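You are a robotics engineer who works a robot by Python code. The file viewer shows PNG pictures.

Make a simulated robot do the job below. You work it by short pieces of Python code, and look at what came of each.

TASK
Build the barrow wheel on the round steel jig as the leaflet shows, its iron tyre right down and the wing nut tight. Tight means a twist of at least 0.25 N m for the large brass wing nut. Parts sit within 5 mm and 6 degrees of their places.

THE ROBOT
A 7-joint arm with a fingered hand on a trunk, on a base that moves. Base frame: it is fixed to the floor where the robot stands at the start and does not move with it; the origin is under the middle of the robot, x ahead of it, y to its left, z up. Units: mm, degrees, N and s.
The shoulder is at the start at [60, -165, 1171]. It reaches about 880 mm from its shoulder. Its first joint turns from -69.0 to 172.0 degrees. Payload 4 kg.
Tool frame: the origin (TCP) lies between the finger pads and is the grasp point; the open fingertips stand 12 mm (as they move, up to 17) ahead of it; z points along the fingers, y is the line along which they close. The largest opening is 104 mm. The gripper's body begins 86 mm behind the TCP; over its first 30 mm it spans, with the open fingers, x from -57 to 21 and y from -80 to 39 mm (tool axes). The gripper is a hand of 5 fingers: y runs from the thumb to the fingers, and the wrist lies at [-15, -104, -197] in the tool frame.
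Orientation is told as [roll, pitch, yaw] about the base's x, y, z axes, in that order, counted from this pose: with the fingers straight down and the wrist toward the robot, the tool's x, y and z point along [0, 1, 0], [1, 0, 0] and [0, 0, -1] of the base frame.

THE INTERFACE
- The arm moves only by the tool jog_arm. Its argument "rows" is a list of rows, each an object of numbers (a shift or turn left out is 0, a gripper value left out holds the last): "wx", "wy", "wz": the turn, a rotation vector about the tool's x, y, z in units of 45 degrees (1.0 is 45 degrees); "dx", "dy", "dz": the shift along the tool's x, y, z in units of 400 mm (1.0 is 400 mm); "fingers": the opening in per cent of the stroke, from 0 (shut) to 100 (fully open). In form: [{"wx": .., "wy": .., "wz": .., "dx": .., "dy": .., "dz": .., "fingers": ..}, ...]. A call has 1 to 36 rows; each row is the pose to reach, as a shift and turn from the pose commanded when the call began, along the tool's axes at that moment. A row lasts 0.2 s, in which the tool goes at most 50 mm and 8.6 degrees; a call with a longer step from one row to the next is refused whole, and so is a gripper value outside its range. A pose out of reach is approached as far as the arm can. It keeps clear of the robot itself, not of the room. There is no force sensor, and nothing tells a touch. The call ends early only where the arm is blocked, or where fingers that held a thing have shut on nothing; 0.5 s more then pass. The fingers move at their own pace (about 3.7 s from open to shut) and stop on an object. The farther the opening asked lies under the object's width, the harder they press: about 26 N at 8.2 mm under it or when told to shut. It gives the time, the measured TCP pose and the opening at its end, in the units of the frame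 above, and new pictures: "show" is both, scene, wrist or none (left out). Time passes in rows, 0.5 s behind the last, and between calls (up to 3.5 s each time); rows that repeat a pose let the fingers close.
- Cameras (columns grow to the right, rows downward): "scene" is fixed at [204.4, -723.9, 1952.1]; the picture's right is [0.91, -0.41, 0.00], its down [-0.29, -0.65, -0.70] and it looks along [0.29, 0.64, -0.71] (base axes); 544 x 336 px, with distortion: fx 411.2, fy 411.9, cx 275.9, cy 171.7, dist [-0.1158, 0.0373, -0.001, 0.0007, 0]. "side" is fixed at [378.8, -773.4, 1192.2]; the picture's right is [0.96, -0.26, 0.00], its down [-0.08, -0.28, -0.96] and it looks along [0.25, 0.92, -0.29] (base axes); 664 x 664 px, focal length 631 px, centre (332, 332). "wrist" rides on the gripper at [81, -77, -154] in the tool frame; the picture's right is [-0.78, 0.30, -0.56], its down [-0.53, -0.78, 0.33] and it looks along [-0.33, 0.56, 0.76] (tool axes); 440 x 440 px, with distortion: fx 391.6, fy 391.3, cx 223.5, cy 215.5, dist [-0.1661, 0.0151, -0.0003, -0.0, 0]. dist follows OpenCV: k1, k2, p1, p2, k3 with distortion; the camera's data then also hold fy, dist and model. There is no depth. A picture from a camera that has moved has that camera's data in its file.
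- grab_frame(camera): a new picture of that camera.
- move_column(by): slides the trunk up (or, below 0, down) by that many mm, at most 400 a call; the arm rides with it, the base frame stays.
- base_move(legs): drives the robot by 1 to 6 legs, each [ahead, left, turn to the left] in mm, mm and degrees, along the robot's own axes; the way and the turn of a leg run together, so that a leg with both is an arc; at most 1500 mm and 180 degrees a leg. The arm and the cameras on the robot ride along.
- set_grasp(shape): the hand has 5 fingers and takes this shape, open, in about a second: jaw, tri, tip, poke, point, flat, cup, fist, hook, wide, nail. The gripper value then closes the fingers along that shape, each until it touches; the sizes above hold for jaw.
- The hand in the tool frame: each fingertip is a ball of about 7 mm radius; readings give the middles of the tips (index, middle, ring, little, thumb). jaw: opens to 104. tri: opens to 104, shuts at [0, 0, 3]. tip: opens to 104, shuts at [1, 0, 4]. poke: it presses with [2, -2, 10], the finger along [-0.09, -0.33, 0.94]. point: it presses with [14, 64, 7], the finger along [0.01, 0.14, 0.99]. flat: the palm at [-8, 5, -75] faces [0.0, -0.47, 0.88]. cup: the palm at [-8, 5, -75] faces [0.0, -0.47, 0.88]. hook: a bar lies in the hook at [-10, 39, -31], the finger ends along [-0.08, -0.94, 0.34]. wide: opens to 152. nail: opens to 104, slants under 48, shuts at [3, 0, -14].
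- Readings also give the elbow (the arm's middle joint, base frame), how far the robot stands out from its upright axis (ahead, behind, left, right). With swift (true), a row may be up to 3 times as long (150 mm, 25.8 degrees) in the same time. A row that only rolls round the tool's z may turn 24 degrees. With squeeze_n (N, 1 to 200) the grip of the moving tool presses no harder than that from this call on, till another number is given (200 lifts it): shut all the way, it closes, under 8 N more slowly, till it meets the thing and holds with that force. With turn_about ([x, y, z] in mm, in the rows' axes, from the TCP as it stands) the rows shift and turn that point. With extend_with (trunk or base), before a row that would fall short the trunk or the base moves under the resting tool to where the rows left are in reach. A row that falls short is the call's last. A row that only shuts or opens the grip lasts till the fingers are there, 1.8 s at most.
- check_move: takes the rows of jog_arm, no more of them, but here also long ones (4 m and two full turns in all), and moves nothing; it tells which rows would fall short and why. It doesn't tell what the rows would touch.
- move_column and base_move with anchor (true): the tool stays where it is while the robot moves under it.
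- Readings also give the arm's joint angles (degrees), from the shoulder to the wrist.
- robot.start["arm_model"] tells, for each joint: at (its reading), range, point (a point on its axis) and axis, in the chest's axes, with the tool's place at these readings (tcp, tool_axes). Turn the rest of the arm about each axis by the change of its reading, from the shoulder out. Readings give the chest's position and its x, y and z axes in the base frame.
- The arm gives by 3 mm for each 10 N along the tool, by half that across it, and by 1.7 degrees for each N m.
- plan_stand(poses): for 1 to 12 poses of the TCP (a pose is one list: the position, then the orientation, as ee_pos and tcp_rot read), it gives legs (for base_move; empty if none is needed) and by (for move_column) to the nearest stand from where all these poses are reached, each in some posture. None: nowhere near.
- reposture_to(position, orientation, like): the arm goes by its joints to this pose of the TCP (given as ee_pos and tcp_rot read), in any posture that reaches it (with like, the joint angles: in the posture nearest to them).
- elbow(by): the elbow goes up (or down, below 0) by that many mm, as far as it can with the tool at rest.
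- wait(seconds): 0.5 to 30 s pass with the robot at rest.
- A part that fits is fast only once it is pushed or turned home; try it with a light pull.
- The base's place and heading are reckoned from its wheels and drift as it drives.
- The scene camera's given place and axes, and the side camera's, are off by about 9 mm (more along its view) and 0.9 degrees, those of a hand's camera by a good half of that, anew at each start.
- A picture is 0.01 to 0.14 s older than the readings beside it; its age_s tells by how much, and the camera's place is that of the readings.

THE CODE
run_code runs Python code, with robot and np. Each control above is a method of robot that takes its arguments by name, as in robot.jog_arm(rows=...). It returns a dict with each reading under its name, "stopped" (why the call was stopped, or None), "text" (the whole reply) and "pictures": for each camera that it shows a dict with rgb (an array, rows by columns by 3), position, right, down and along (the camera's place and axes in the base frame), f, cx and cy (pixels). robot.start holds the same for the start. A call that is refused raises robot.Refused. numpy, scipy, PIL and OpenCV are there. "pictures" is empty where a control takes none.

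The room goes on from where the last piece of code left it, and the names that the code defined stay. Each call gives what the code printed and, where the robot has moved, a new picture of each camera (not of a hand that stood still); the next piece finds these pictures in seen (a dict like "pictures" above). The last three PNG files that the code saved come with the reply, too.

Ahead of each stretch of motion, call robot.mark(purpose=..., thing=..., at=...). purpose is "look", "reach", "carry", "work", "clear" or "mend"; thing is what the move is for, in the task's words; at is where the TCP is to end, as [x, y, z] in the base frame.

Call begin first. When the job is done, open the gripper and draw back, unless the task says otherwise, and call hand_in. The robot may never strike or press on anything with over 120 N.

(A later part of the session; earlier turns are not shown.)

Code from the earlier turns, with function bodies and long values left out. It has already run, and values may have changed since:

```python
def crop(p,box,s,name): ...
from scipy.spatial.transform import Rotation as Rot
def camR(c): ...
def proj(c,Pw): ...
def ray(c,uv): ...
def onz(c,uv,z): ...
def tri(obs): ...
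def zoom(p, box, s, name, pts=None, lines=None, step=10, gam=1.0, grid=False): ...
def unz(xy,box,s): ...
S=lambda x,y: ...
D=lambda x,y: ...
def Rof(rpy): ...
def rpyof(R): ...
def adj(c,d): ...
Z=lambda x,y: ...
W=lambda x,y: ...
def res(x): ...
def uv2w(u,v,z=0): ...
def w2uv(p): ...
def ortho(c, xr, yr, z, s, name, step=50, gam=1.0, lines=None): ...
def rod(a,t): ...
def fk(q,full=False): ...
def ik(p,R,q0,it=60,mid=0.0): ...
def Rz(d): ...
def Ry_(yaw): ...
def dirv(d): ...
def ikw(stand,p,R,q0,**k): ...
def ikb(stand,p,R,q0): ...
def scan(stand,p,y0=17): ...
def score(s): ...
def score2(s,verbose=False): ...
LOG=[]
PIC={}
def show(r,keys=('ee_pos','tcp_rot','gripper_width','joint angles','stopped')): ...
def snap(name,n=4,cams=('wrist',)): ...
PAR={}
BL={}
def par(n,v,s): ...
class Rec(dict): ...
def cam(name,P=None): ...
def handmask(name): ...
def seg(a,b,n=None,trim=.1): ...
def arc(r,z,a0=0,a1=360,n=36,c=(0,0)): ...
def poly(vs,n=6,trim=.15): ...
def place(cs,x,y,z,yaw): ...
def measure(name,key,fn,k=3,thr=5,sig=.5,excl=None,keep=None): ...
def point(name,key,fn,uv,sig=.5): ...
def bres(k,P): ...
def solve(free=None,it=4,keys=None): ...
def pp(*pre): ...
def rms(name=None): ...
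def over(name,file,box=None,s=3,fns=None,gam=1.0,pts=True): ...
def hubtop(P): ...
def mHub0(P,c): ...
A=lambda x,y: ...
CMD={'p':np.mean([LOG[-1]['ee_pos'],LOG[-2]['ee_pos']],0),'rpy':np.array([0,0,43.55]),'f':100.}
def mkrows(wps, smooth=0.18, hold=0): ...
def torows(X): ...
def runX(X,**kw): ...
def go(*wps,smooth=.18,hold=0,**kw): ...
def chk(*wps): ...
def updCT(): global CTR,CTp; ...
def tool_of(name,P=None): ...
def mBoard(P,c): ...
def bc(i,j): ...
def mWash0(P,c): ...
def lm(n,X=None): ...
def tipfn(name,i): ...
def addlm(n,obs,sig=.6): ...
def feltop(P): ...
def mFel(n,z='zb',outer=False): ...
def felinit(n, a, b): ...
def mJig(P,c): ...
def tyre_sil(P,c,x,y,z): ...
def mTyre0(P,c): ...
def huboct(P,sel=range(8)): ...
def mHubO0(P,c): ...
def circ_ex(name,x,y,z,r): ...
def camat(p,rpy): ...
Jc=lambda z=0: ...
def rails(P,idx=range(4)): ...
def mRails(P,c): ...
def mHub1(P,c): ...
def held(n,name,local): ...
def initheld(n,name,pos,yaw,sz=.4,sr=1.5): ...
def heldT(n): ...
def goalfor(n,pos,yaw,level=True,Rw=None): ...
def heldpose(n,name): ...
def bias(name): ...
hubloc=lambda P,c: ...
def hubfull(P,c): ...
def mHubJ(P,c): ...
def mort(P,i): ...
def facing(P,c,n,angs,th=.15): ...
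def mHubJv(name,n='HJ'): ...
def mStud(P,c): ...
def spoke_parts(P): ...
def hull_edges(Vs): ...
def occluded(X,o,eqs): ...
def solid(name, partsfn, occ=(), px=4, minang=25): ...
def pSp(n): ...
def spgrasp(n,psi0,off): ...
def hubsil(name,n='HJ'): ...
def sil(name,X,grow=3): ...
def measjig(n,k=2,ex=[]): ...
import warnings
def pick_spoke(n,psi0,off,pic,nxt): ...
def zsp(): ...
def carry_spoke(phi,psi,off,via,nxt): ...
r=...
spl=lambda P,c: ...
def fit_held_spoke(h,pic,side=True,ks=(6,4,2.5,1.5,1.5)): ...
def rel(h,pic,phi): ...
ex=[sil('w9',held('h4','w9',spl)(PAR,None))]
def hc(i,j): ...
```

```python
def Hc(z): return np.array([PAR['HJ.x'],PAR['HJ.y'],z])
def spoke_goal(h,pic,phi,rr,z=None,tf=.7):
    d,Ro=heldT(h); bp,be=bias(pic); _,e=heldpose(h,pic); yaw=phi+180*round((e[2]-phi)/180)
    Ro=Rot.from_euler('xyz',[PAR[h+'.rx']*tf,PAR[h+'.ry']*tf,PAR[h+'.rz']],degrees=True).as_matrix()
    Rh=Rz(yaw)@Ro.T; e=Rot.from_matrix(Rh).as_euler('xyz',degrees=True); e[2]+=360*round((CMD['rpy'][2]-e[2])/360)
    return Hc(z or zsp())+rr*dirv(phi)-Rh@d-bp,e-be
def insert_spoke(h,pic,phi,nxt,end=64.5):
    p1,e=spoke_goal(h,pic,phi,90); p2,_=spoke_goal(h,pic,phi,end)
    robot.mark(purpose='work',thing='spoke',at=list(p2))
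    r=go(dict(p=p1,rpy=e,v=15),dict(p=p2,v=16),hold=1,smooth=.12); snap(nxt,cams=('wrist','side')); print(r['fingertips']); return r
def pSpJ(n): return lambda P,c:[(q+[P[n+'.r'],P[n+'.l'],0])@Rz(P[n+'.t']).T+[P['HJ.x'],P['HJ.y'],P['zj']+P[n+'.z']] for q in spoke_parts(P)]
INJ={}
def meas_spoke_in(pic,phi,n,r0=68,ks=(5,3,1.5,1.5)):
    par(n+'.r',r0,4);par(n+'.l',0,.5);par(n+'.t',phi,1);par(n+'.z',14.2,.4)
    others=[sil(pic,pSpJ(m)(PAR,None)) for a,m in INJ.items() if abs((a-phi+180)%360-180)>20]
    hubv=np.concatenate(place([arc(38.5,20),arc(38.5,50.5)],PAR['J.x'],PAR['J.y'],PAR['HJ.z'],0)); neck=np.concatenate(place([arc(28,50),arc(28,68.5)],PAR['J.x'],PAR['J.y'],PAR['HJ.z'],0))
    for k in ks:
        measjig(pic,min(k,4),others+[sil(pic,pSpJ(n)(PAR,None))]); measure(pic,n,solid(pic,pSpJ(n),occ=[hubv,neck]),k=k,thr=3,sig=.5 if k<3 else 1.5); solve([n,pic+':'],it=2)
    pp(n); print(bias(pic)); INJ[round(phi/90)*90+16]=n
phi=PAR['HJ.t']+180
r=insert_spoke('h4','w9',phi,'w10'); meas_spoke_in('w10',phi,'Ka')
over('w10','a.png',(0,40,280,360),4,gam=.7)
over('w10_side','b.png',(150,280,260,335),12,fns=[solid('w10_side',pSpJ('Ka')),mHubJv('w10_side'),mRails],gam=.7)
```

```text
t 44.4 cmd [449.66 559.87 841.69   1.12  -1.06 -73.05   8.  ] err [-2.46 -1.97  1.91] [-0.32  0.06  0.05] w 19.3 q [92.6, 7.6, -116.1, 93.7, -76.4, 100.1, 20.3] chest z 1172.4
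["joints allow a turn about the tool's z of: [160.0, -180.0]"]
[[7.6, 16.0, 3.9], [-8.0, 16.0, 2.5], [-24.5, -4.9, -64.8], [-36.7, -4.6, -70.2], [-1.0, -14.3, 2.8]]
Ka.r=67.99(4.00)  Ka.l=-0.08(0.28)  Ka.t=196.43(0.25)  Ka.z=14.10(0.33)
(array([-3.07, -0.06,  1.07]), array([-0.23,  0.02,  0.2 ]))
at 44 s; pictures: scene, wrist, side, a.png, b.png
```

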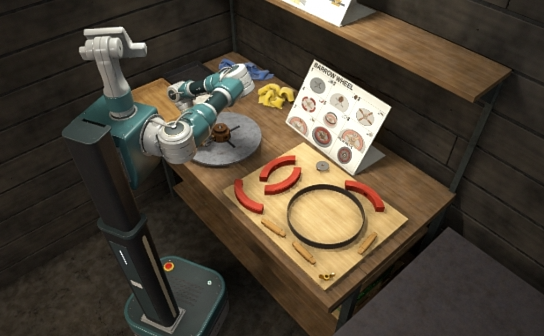

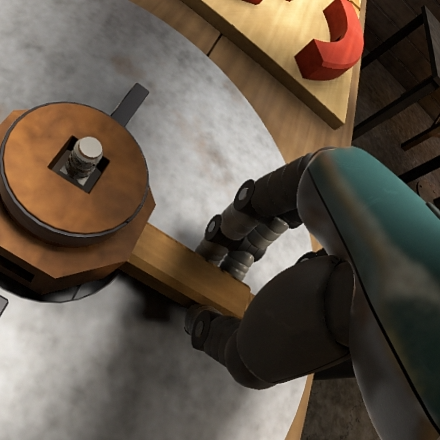

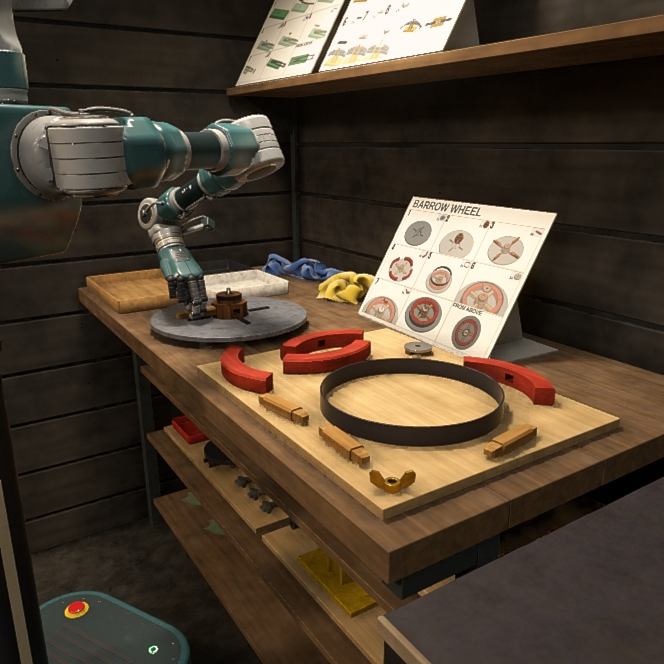

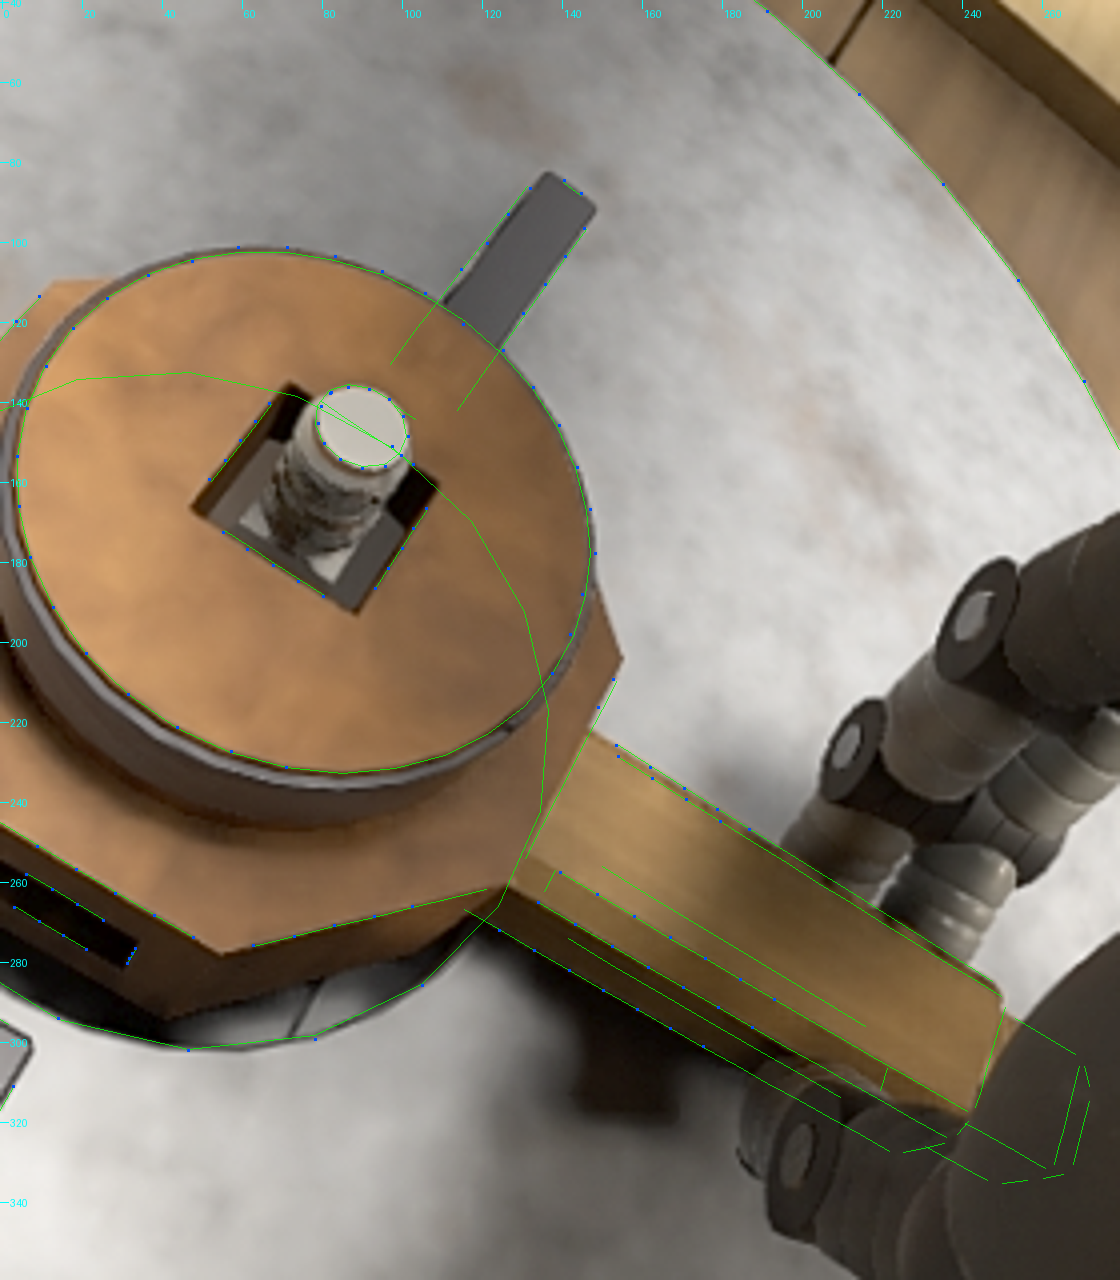

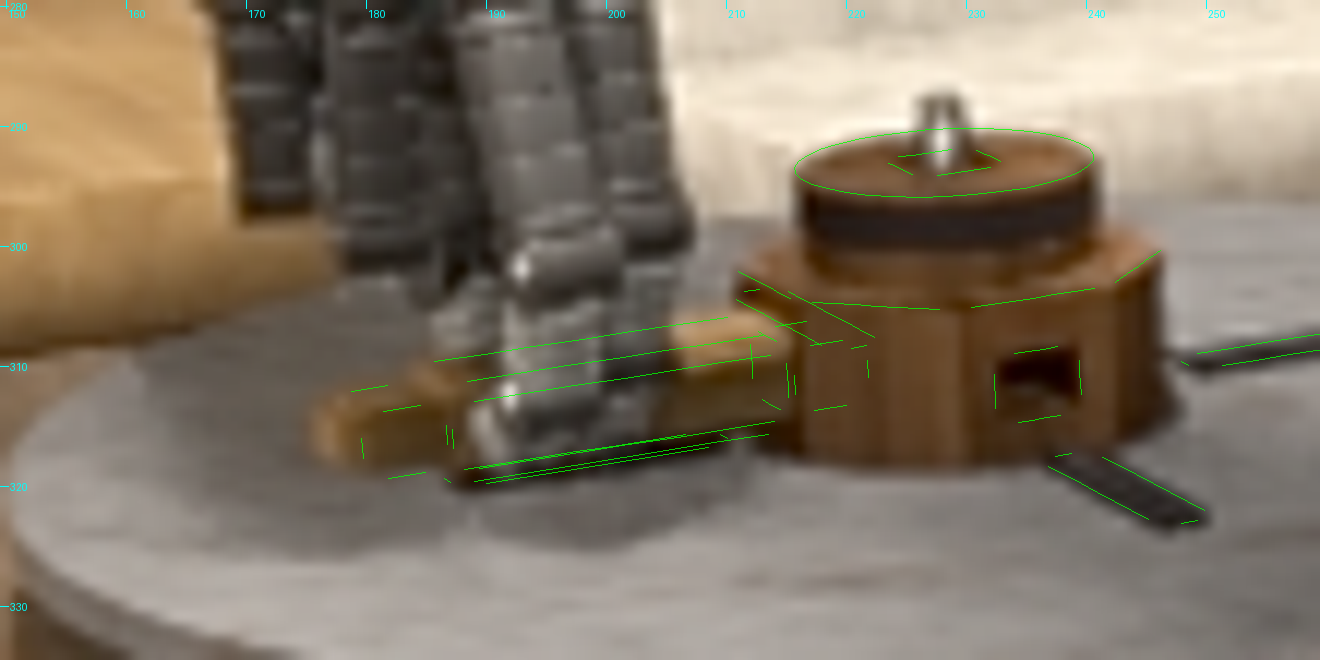

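```python
print(rel('h4','w10',phi))
p3,_=spoke_goal('h4','w9',phi,69.7)
robot.mark(purpose='work',thing='spoke',at=list(p3))
r=go(dict(p=p3,v=12),smooth=.1); snap('w11')
par('HK.x',PAR['HJ.x'],1);par('HK.y',PAR['HJ.y'],1);par('HK.t',PAR['HJ.t'],1)
meas_spoke_in('w11',phi,'Ka'); print(rel('h4','w11',phi))
a=np.concatenate([PIC['w10']['rgb'][80:340,0:280],PIC['w11']['rgb'][80:340,0:280]],1); zoom(a,(0,0,560,260),2.6,'a.png',step=40,gam=.7)
```

```text
(array([67.47,  0.17, 14.09]), array([0.36, 0.13, 0.22]))
t 45.6 cmd [444.67 558.42 841.69   1.12  -1.06 -73.05   8.  ] err [ 0.63 -0.52  1.11] [-0.02  0.06  0.25] w 19.3 q [92.6, 7.3, -116.0, 94.2, -76.3, 100.1, 21.1] chest z 1171.3
["joints allow a turn about the tool's z of: [160.0, -180.0]"]
Ka.r=69.56(0.15)  Ka.l=0.18(0.22)  Ka.t=196.18(0.18)  Ka.z=14.16(0.30)
(array([-0.15,  1.  ,  1.26]), array([-0.02,  0.08,  0.24]))
(array([69.56, -0.04, 14.33]), array([ 0.43, -0.08,  0.26]))
at 46 s; pictures: scene, wrist, side, a.png
```

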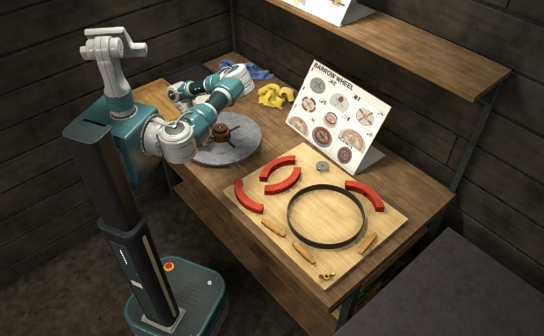

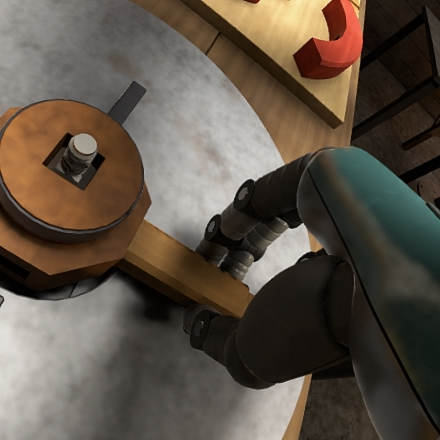

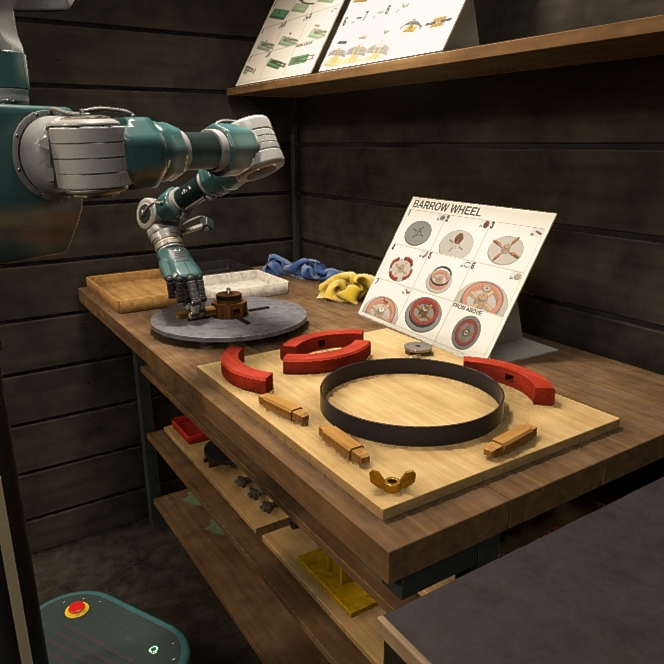

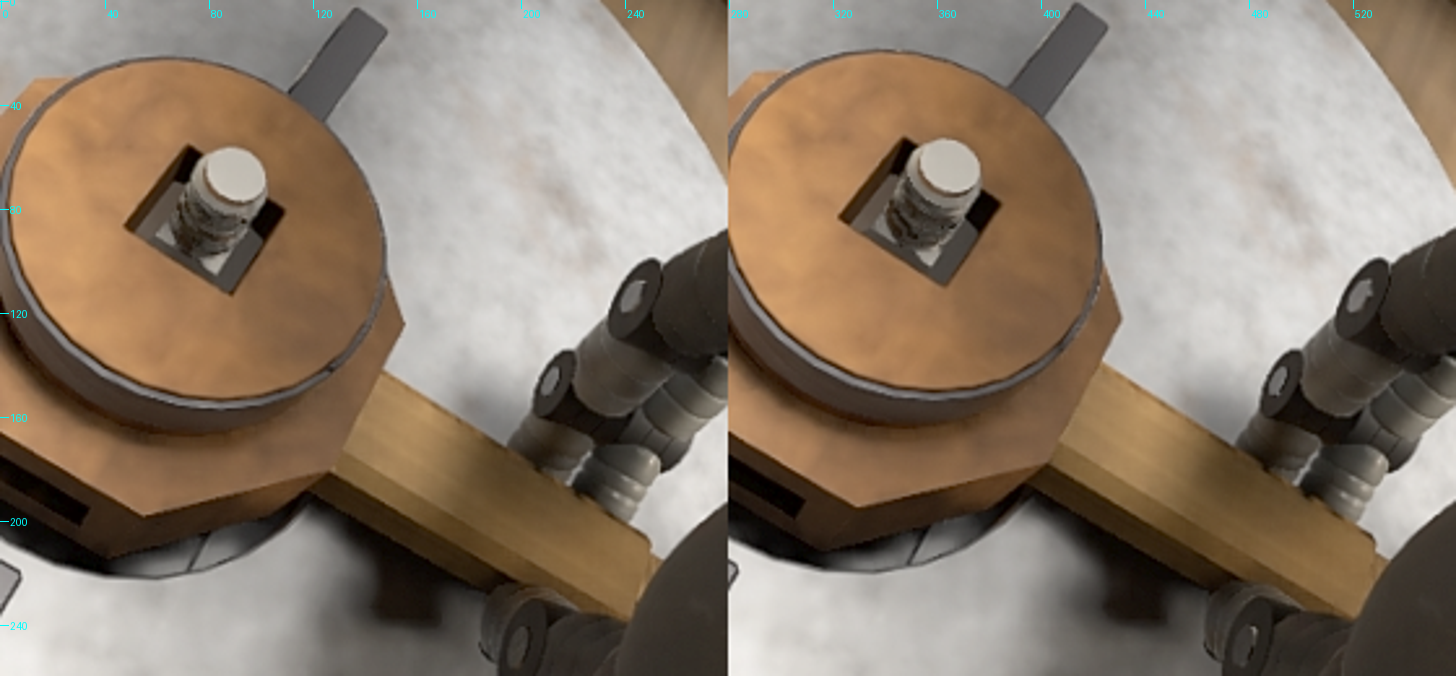

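```python
for k in list(BL):
    if k[0]=='w11' or k[1]=='Ka' or k==('w10','hub'): del BL[k]
PAR['Ka.r']=68
p3,_=spoke_goal('h4','w9',phi,66)
robot.mark(purpose='work',thing='spoke',at=list(p3))
r=go(dict(p=p3,v=12),smooth=.1)
robot.mark(purpose='clear',thing='spoke',at=[p3[0],p3[1],890])
r=go(dict(f=32,fv=60),dict(t=.5),dict(z=890,v=120),smooth=.12); snap('w12',cams=('wrist','side'))
g,psi=spgrasp('S3',-65,14)
robot.mark(purpose='reach',thing='spoke',at=list(g))
r=go(dict(p=[480,450,935],f=37),dict(p=g+[-20,45,100],rpy=[.3,0,psi]),dict(p=g+[0,0,40],v=130))
snap('w13')
meas_spoke_in('w12',phi,'Ka')
for k in (4,2,1.5):
    measure('w13','board',mBoard,k=k);measure('w13','S3',solid('w13',pSp('S3')),k=k,thr=3);measure('w13','tyre',mTyre0,k=k); solve(['S3','w13:'],it=2)
solve(it=2); pp('S3','zb','wm'); print(bias('w13'))
over('w12','a.png',gam=.7);over('w13','b.png',gam=.7)
```

```text
t 46.6 cmd [448.22 559.45 841.69   1.12  -1.06 -73.05   8.  ] err [-2.72 -0.35  1.41] [-0.02 -0.04  0.15] w 19.3 q [92.6, 7.4, -116.1, 93.9, -76.4, 100.2, 20.6] chest z 1171.3
["joints allow a turn about the tool's z of: [160.0, -180.0]"]
t 49.3 cmd [448.22 559.45 890.     1.12  -1.06 -73.05  32.  ] err [-1.52  0.35  1.2 ] [-0.02  0.06  0.15] w 33.2 q [97.2, 8.9, -112.7, 96.5, -72.5, 103.8, 21.0] chest z 1171.3
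["joints allow a turn about the tool's z of: [160.0, -180.0]"]
t 52.3 cmd [ 800.51 -127.52  867.24    0.3     0.    -65.12   37.  ] err [-186.41  339.12   67.36] [ 0.2  -0.7  -4.68] w 38.2 q [135.6, 83.6, -146.4, 136.2, -106.2, 115.1, -17.4] chest z 1171.3
['out of reach, approached as far as the arm can: row 12 (row 12: joint 3, 6 at its end (1 is at the shoulder); short by 11.0 mm and 0.0 degrees)', "joints allow a turn about the tool's z of: [230.0, 0.0]"]
Ka.r=68.05(4.00)  Ka.l=-0.58(0.20)  Ka.t=196.09(0.16)  Ka.z=14.25(0.35)
(array([-1.17,  1.15,  1.28]), array([-0.08,  0.09,  0.32]))
wm0=4.16(0.33)  wm1=-2.49(0.32)  wm2=-1.27(0.45)  wm3=-0.17(0.04)  wm4=0.39(0.04)  wm5=0.11(0.04)  zb=814.01(0.47)  S3.x=787.82(0.55)  S3.y=-133.66(0.53)  S3.t=24.94(0.23)
(array([-185.36,  340.17,   66.21]), array([ 0.13, -0.54, -4.45]))
at 52 s; pictures: scene, wrist, side, a.png, b.png
```

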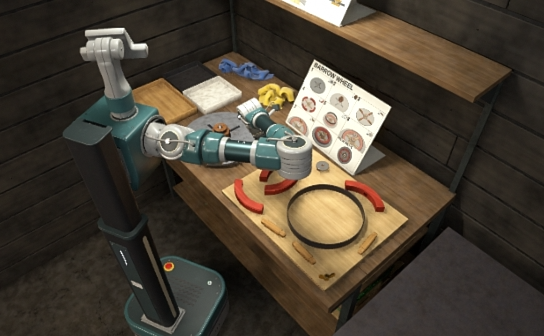

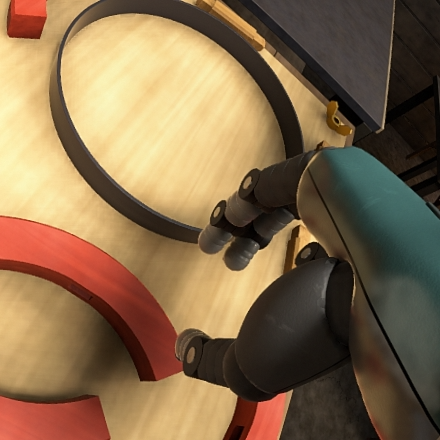

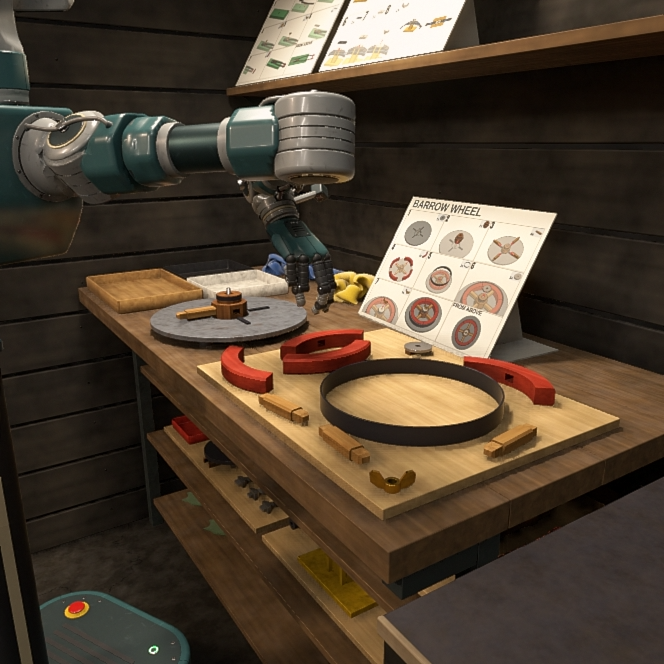

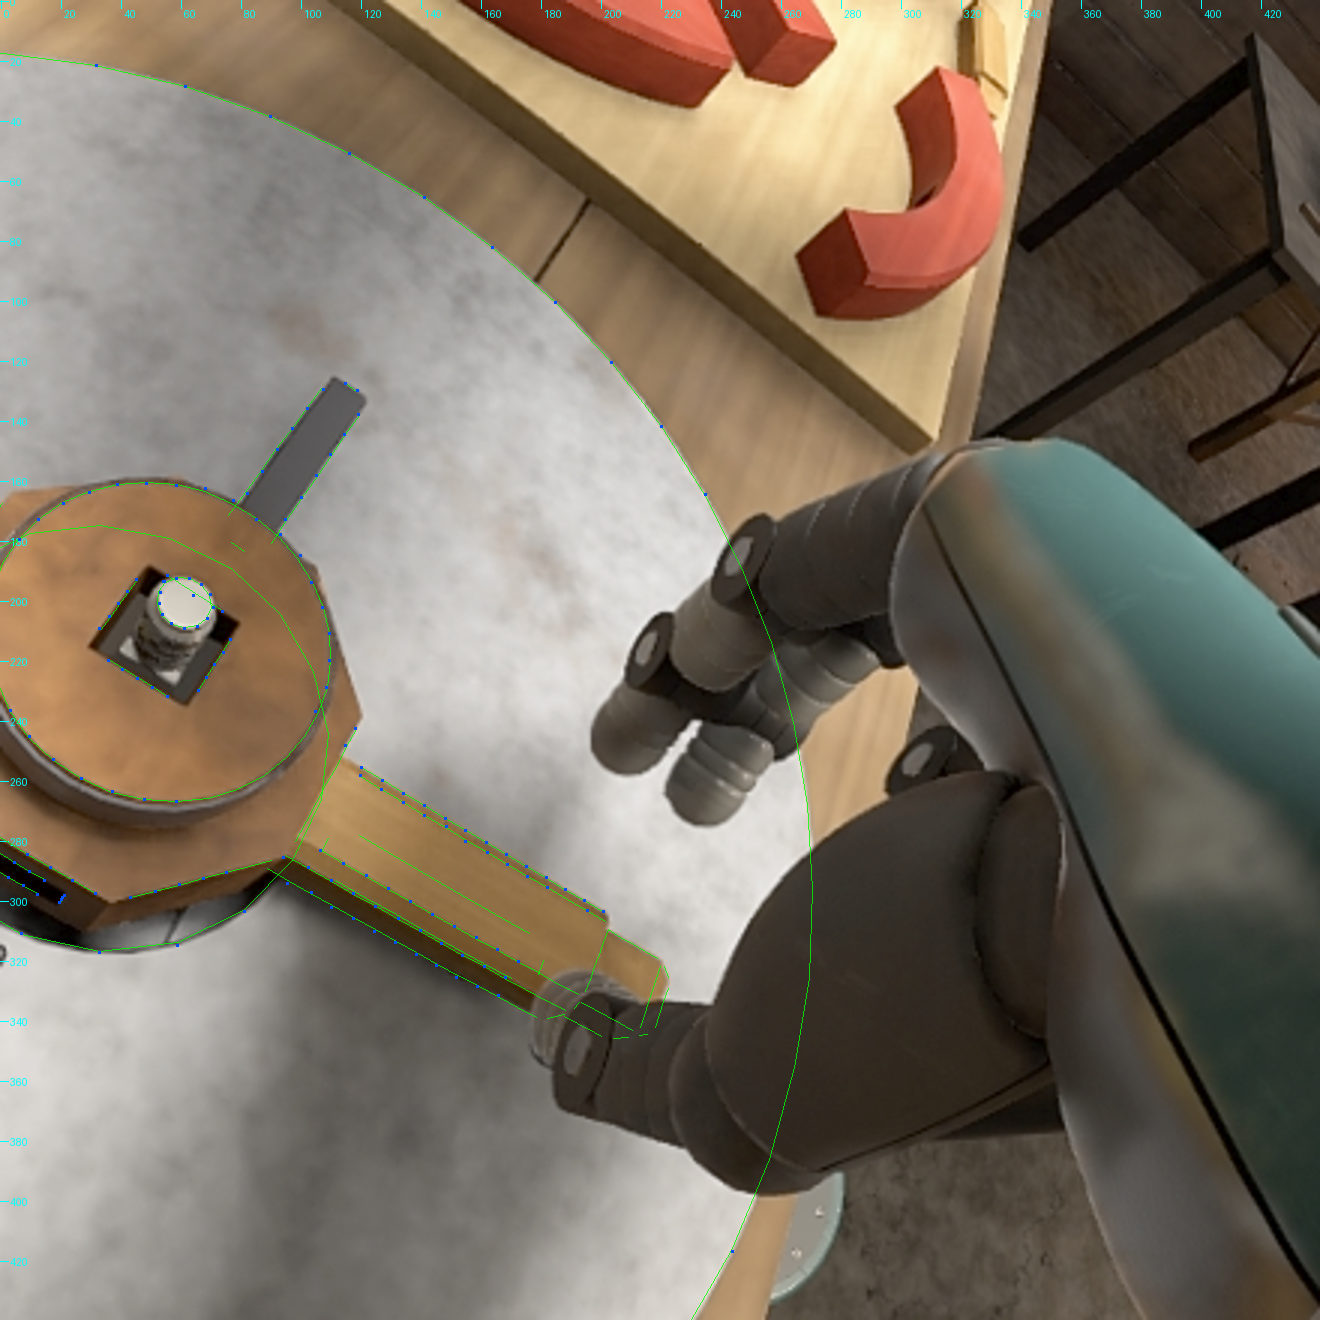

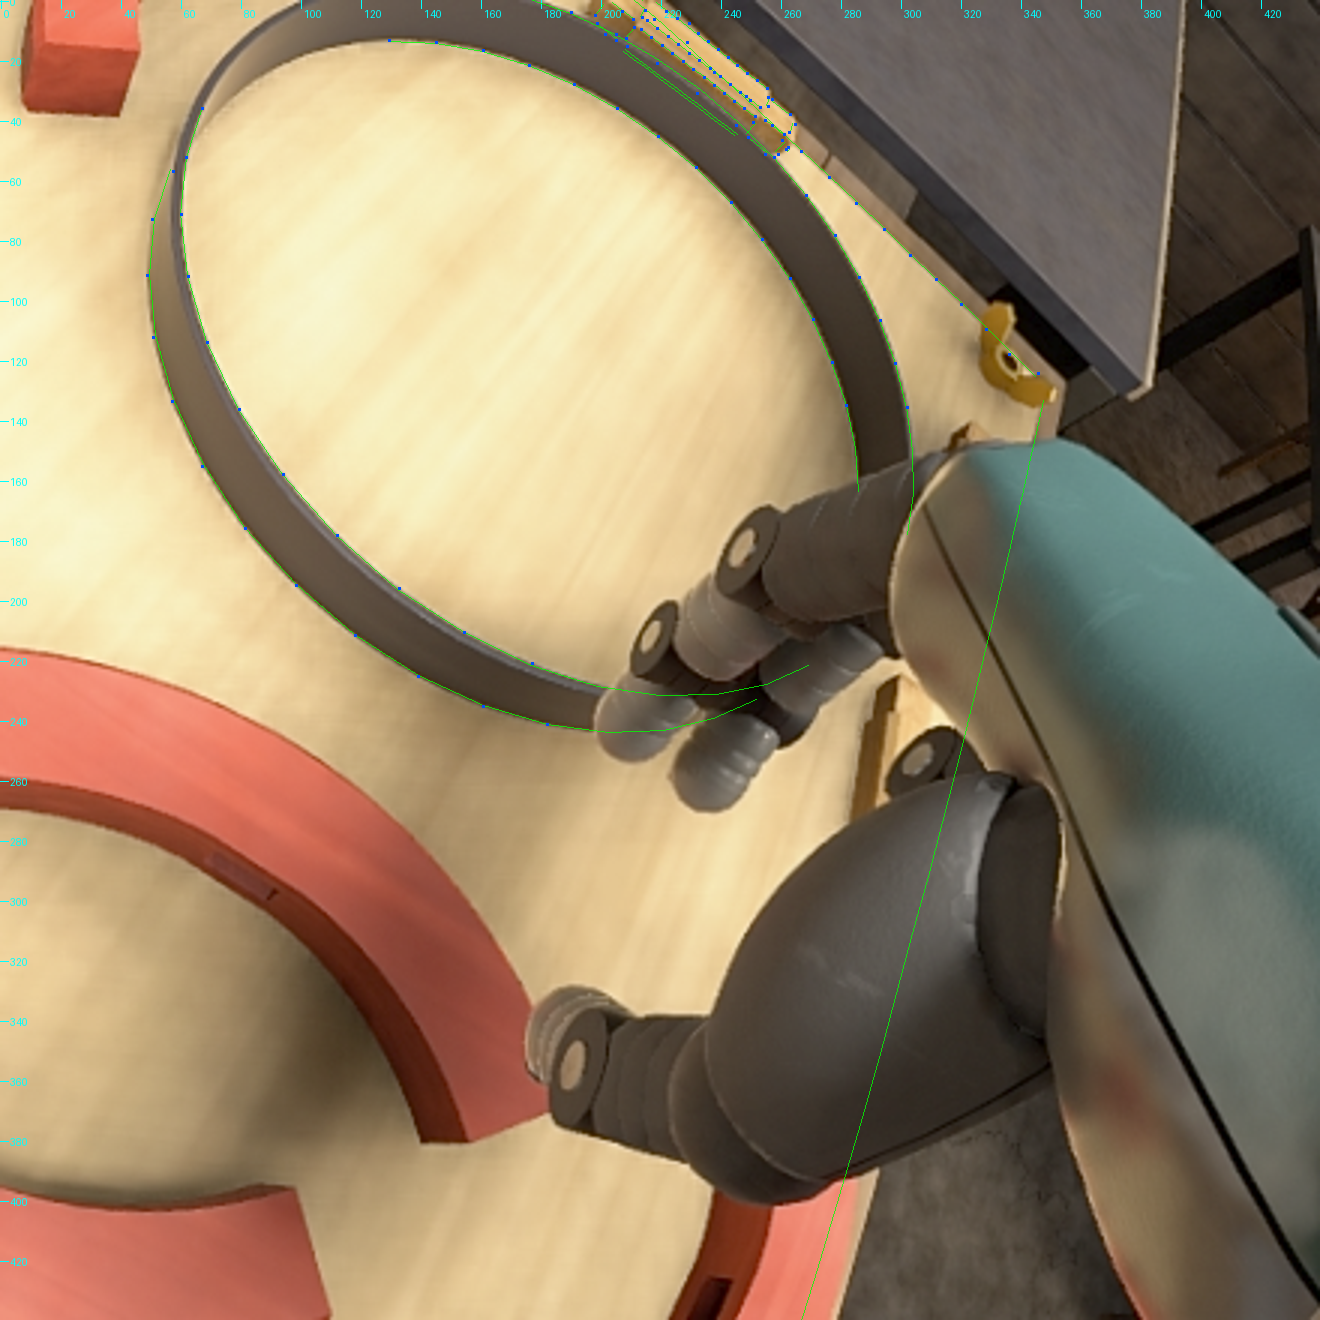

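```python
r=LOG[-1]; print(r['ee_pos'],r['tcp_rot'])
print(robot.check_move(rows=[dict(dx=0)])['text'])
print(np.array(r['fingertips'])@Rof(r['tcp_rot']).T+r['ee_pos'])
import re,ast
def cmd_probe():
    # commanded pose from check_move's fingertip report
    def tp(**k): return np.array(ast.literal_eval(re.search(r'base frame\): (\[\[.*\]\])',robot.check_move(rows=[k])['text']).group(1)))
    t0=tp(dx=0); cols=[(tp(**{a:2.0})-tp(**{a:-2.0})).mean(0)/1600 for a in ('dx','dy','dz')]
    R=Rot.from_matrix(np.array(cols).T).as_matrix(); return (t0-np.array(LOG[-1]['fingertips'])@R.T).mean(0),rpyof(R)
print(cmd_probe())
```

```text
[614.1, 211.6, 934.6] [0.5, -0.7, -69.8]
every row is in reach
fingertips at the last pose, as now bent (base frame): [[632.0, 192.0, 929.0], [615.0, 186.0, 928.0], [588.0, 211.0, 988.0], [576.0, 208.0, 994.0], [605.0, 238.0, 929.0]]
[[631.85 190.38 931.2 ]
 [614.83 184.22 931.14]
 [587.7  210.4  990.79]
 [576.   207.87 996.67]
 [604.93 237.17 931.37]]
(array([614.26, 212.7 , 932.01]), array([  0.68,  -0.61, -69.5 ]))
at 52 s; pictures: scene, wrist, side
```

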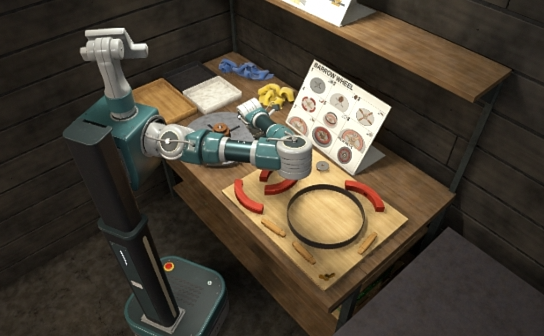

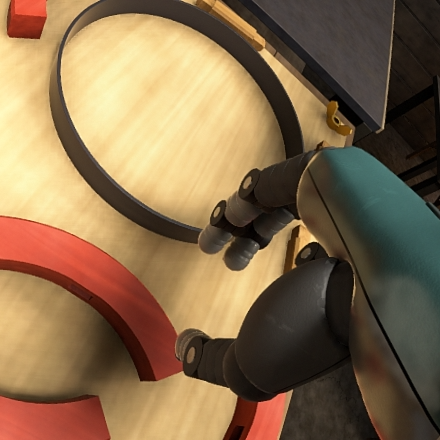

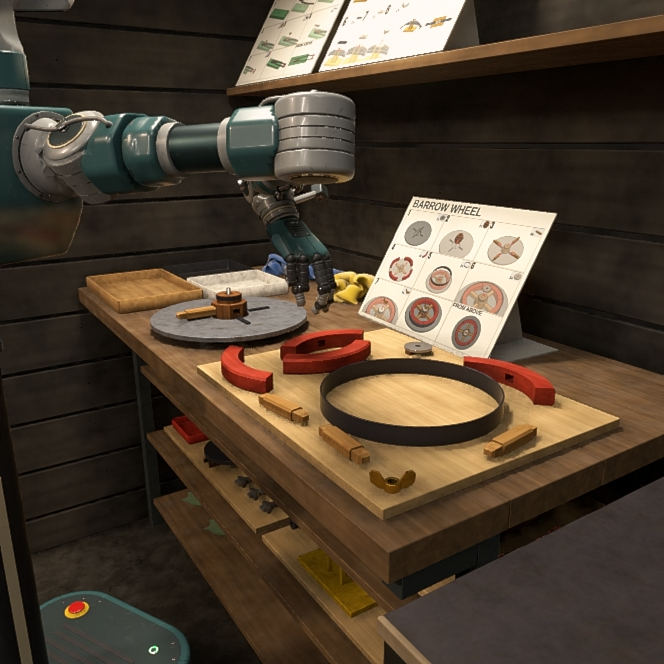

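```python
pc,ec=cmd_probe(); CMD.update(p=pc,rpy=ec)
def chkX(X):
    X=X[np.unique(np.linspace(0,len(X)-1,min(36,len(X))).round().astype(int))]; t=robot.check_move(rows=torows(X))['text']; return t.startswith('every row is in reach'),t.split('fingertips at')[0].strip()
def chk(*wps): ok,t=chkX(mkrows(wps)); print(t); return ok
def runX(X,check=True,**kw):
    if check:
        ok,t=chkX(X)
        if not ok: raise RuntimeError('not moved: '+t)
    for Y in np.array_split(X,int(np.ceil(len(X)/36))):
        r=robot.jog_arm(rows=torows(Y),**kw); LOG.append(r)
        if r['stopped'] or 'out of reach' in r['text']:
            print('STOPPED',r['text']); pc,ec=cmd_probe(); ec[2]+=360*round((Y[len(Y)//2][5]-ec[2])/360); CMD.update(p=pc,rpy=ec,f=Y[-1][6]); r['cmd']=np.r_[pc,ec,CMD['f']]; raise RuntimeError('stopped')
        CMD.update(p=Y[-1][:3].copy(),rpy=Y[-1][3:6].copy(),f=Y[-1][6]); r['cmd']=Y[-1].copy()
    e=np.array(r['tcp_rot'])-CMD['rpy']; e[2]=(e[2]+180)%360-180
    print('t',r['time'],'cmd',Y[-1],'err',np.array(r['ee_pos'])-CMD['p'],e,'w',r['gripper_width'],'q',r['joint angles'])
    extra=[l for l in r['text'].split('\n') if l.split(':')[0] not in robot.start and not l.startswith('joints allow')]
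    if extra: print(extra)
    return r
for k in list(BL):
    if k==('w13','S3'): del BL[k]
g,psi=spgrasp('S3',-65,14)
robot.mark(purpose='reach',thing='spoke',at=list(g))
r=go(dict(p=[690,150,930]),dict(p=g+[-10,35,90],rpy=[.3,0,psi]),dict(p=g+[0,0,40],v=130))
snap('w14')
def meas_spoke_board(pic,n):
    for k in (4,2,1.5):
        measure(pic,'board',mBoard,k=k);measure(pic,n,solid(pic,pSp(n)),k=k,thr=3);measure(pic,'tyre',mTyre0,k=k); solve([n,pic+':'],it=2)
    solve(it=2); pp(n,'zb','wm'); print(bias(pic))
meas_spoke_board('w14','S3'); over('w14','b.png',gam=.7)
```

```text
Traceback (most recent call last):
  File "code34", line 24, in <module>
    r=go(dict(p=[690,150,930]),dict(p=g+[-10,35,90],rpy=[.3,0,psi]),dict(p=g+[0,0,40],v=130))
  File "code15", line 41, in go
    def go(*wps,smooth=.18,hold=0,**kw): return runX(mkrows(wps,smooth,hold),**kw)
                                                ~~~~^^^^^^^^^^^^^^^^^^^^^^^^^^^^^^
  File "code34", line 9, in runX
    if not ok: raise RuntimeError('not moved: '+t)
               ^^^^^^^^^^^^^^^^^^^^^^^^^^^^^^^^^^^
RuntimeError: not moved: would fall short: row 2, 3, 4, 5, 6, 7, 8, 9, 10, 11, 12, 13, 14, 15, 16 (row 2: joint 3, 6 at its end (1 is at the shoulder); short by 12.0 mm and 0.0 degrees; another posture of the arm reaches the last pose; with extend_with the robot looks for a place from which the rows are in reach)
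at 52 s; pictures: scene, wrist, side
```

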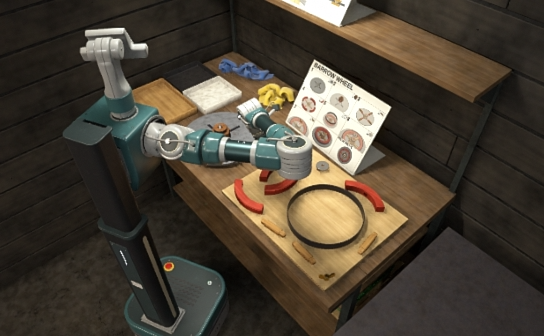

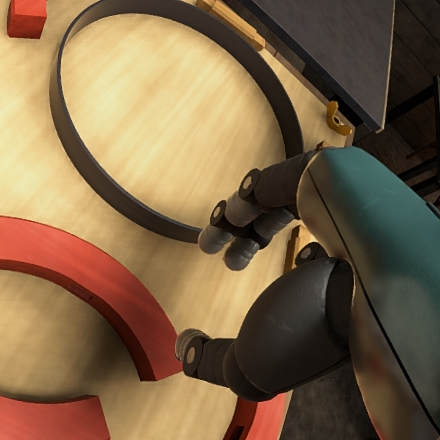

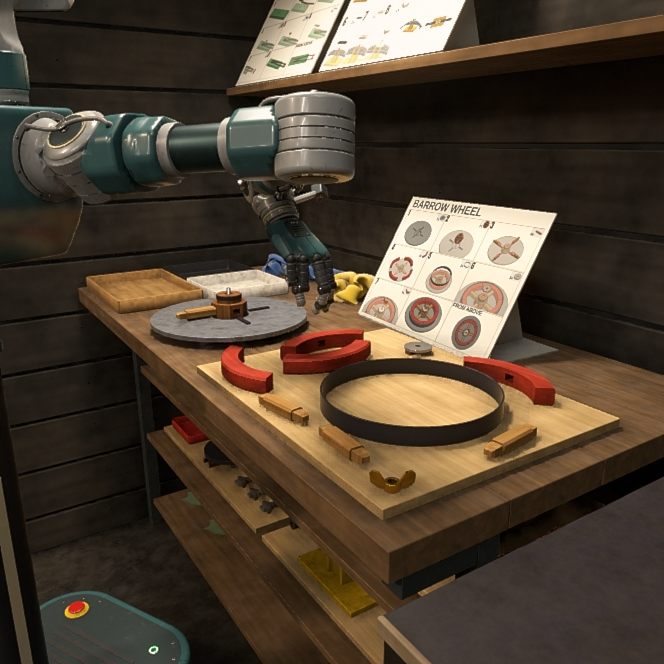

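```python
for z,y in [(895,-68),(885,-68),(895,-58),(890,-50),(880,-40)]:
    print(z,y,chkX(mkrows([dict(p=[670,160,z],yaw=y),dict(p=g+[-10,35,60],rpy=[.3,0,psi]),dict(p=g+[0,0,40],v=130)]))[1][:130])
```

```text
895 -68 every row is in reach
885 -68 every row is in reach
895 -58 would fall short: row 3 (row 3: joint 3, 6 at its end (1 is at the shoulder); short by 28.0 mm and 3.0 degrees; another posture of
890 -50 every row is in reach
880 -40 every row is in reach
at 52 s; pictures: scene, wrist, side
```

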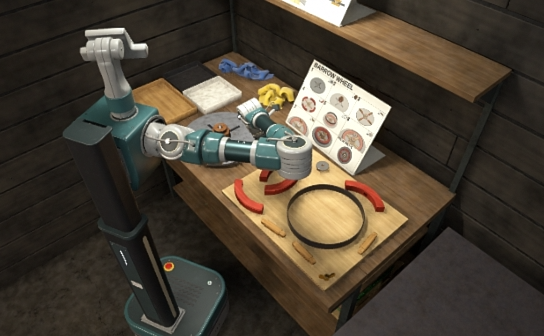

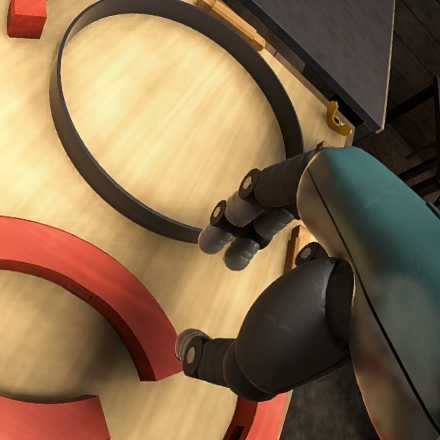

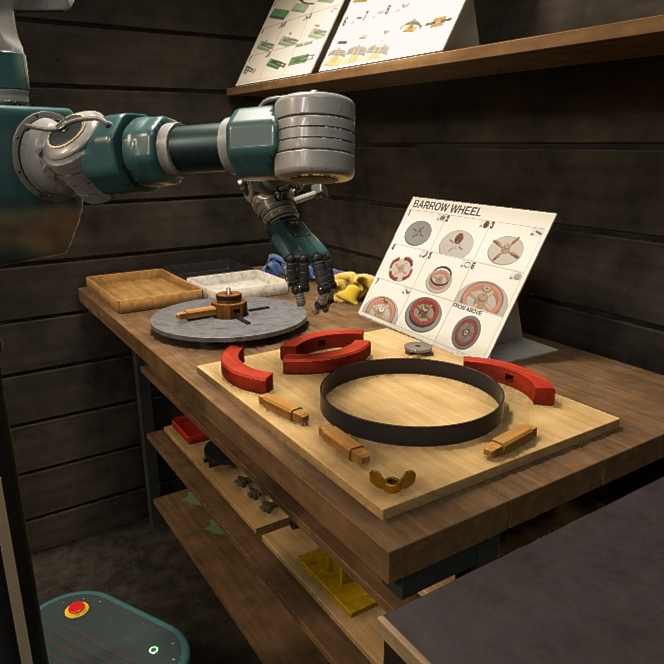

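```python
robot.mark(purpose='reach',thing='spoke',at=list(g))
r=go(dict(p=[670,160,885],yaw=-68),dict(p=g+[-10,35,60],rpy=[.3,0,psi]),dict(p=g+[0,0,40],v=130))
snap('w14')
def meas_spoke_board(pic,n):
    for k in (4,2,1.5):
        measure(pic,'board',mBoard,k=k);measure(pic,n,solid(pic,pSp(n)),k=k,thr=3);measure(pic,'tyre',mTyre0,k=k); solve([n,pic+':'],it=2)
    solve(it=2); pp(n,'zb','wm'); print(bias(pic))
meas_spoke_board('w14','S3'); over('w14','b.png',gam=.7); print(cmd_probe())
```

```text
t 56.4 cmd [ 800.51 -127.76  867.31    0.3     0.    -65.06   37.  ] err [ 1.59  0.46 -0.61] [ 0.   -0.1  -0.04] w 38.2 q [102.9, 113.4, -114.1, 84.8, -132.5, 74.6, -88.6]
wm0=4.17(0.33)  wm1=-2.52(0.32)  wm2=-1.20(0.45)  wm3=-0.18(0.04)  wm4=0.39(0.04)  wm5=0.10(0.04)  zb=813.94(0.47)  S3.x=787.51(0.45)  S3.y=-133.98(0.45)  S3.t=24.83(0.13)
(array([ 0.72,  1.44, -0.81]), array([-0.  , -0.08, -0.03]))
(array([ 800.76, -127.91,  866.74]), array([  0.3 ,   0.01, -65.06]))
at 56 s; pictures: scene, wrist, side, b.png
```

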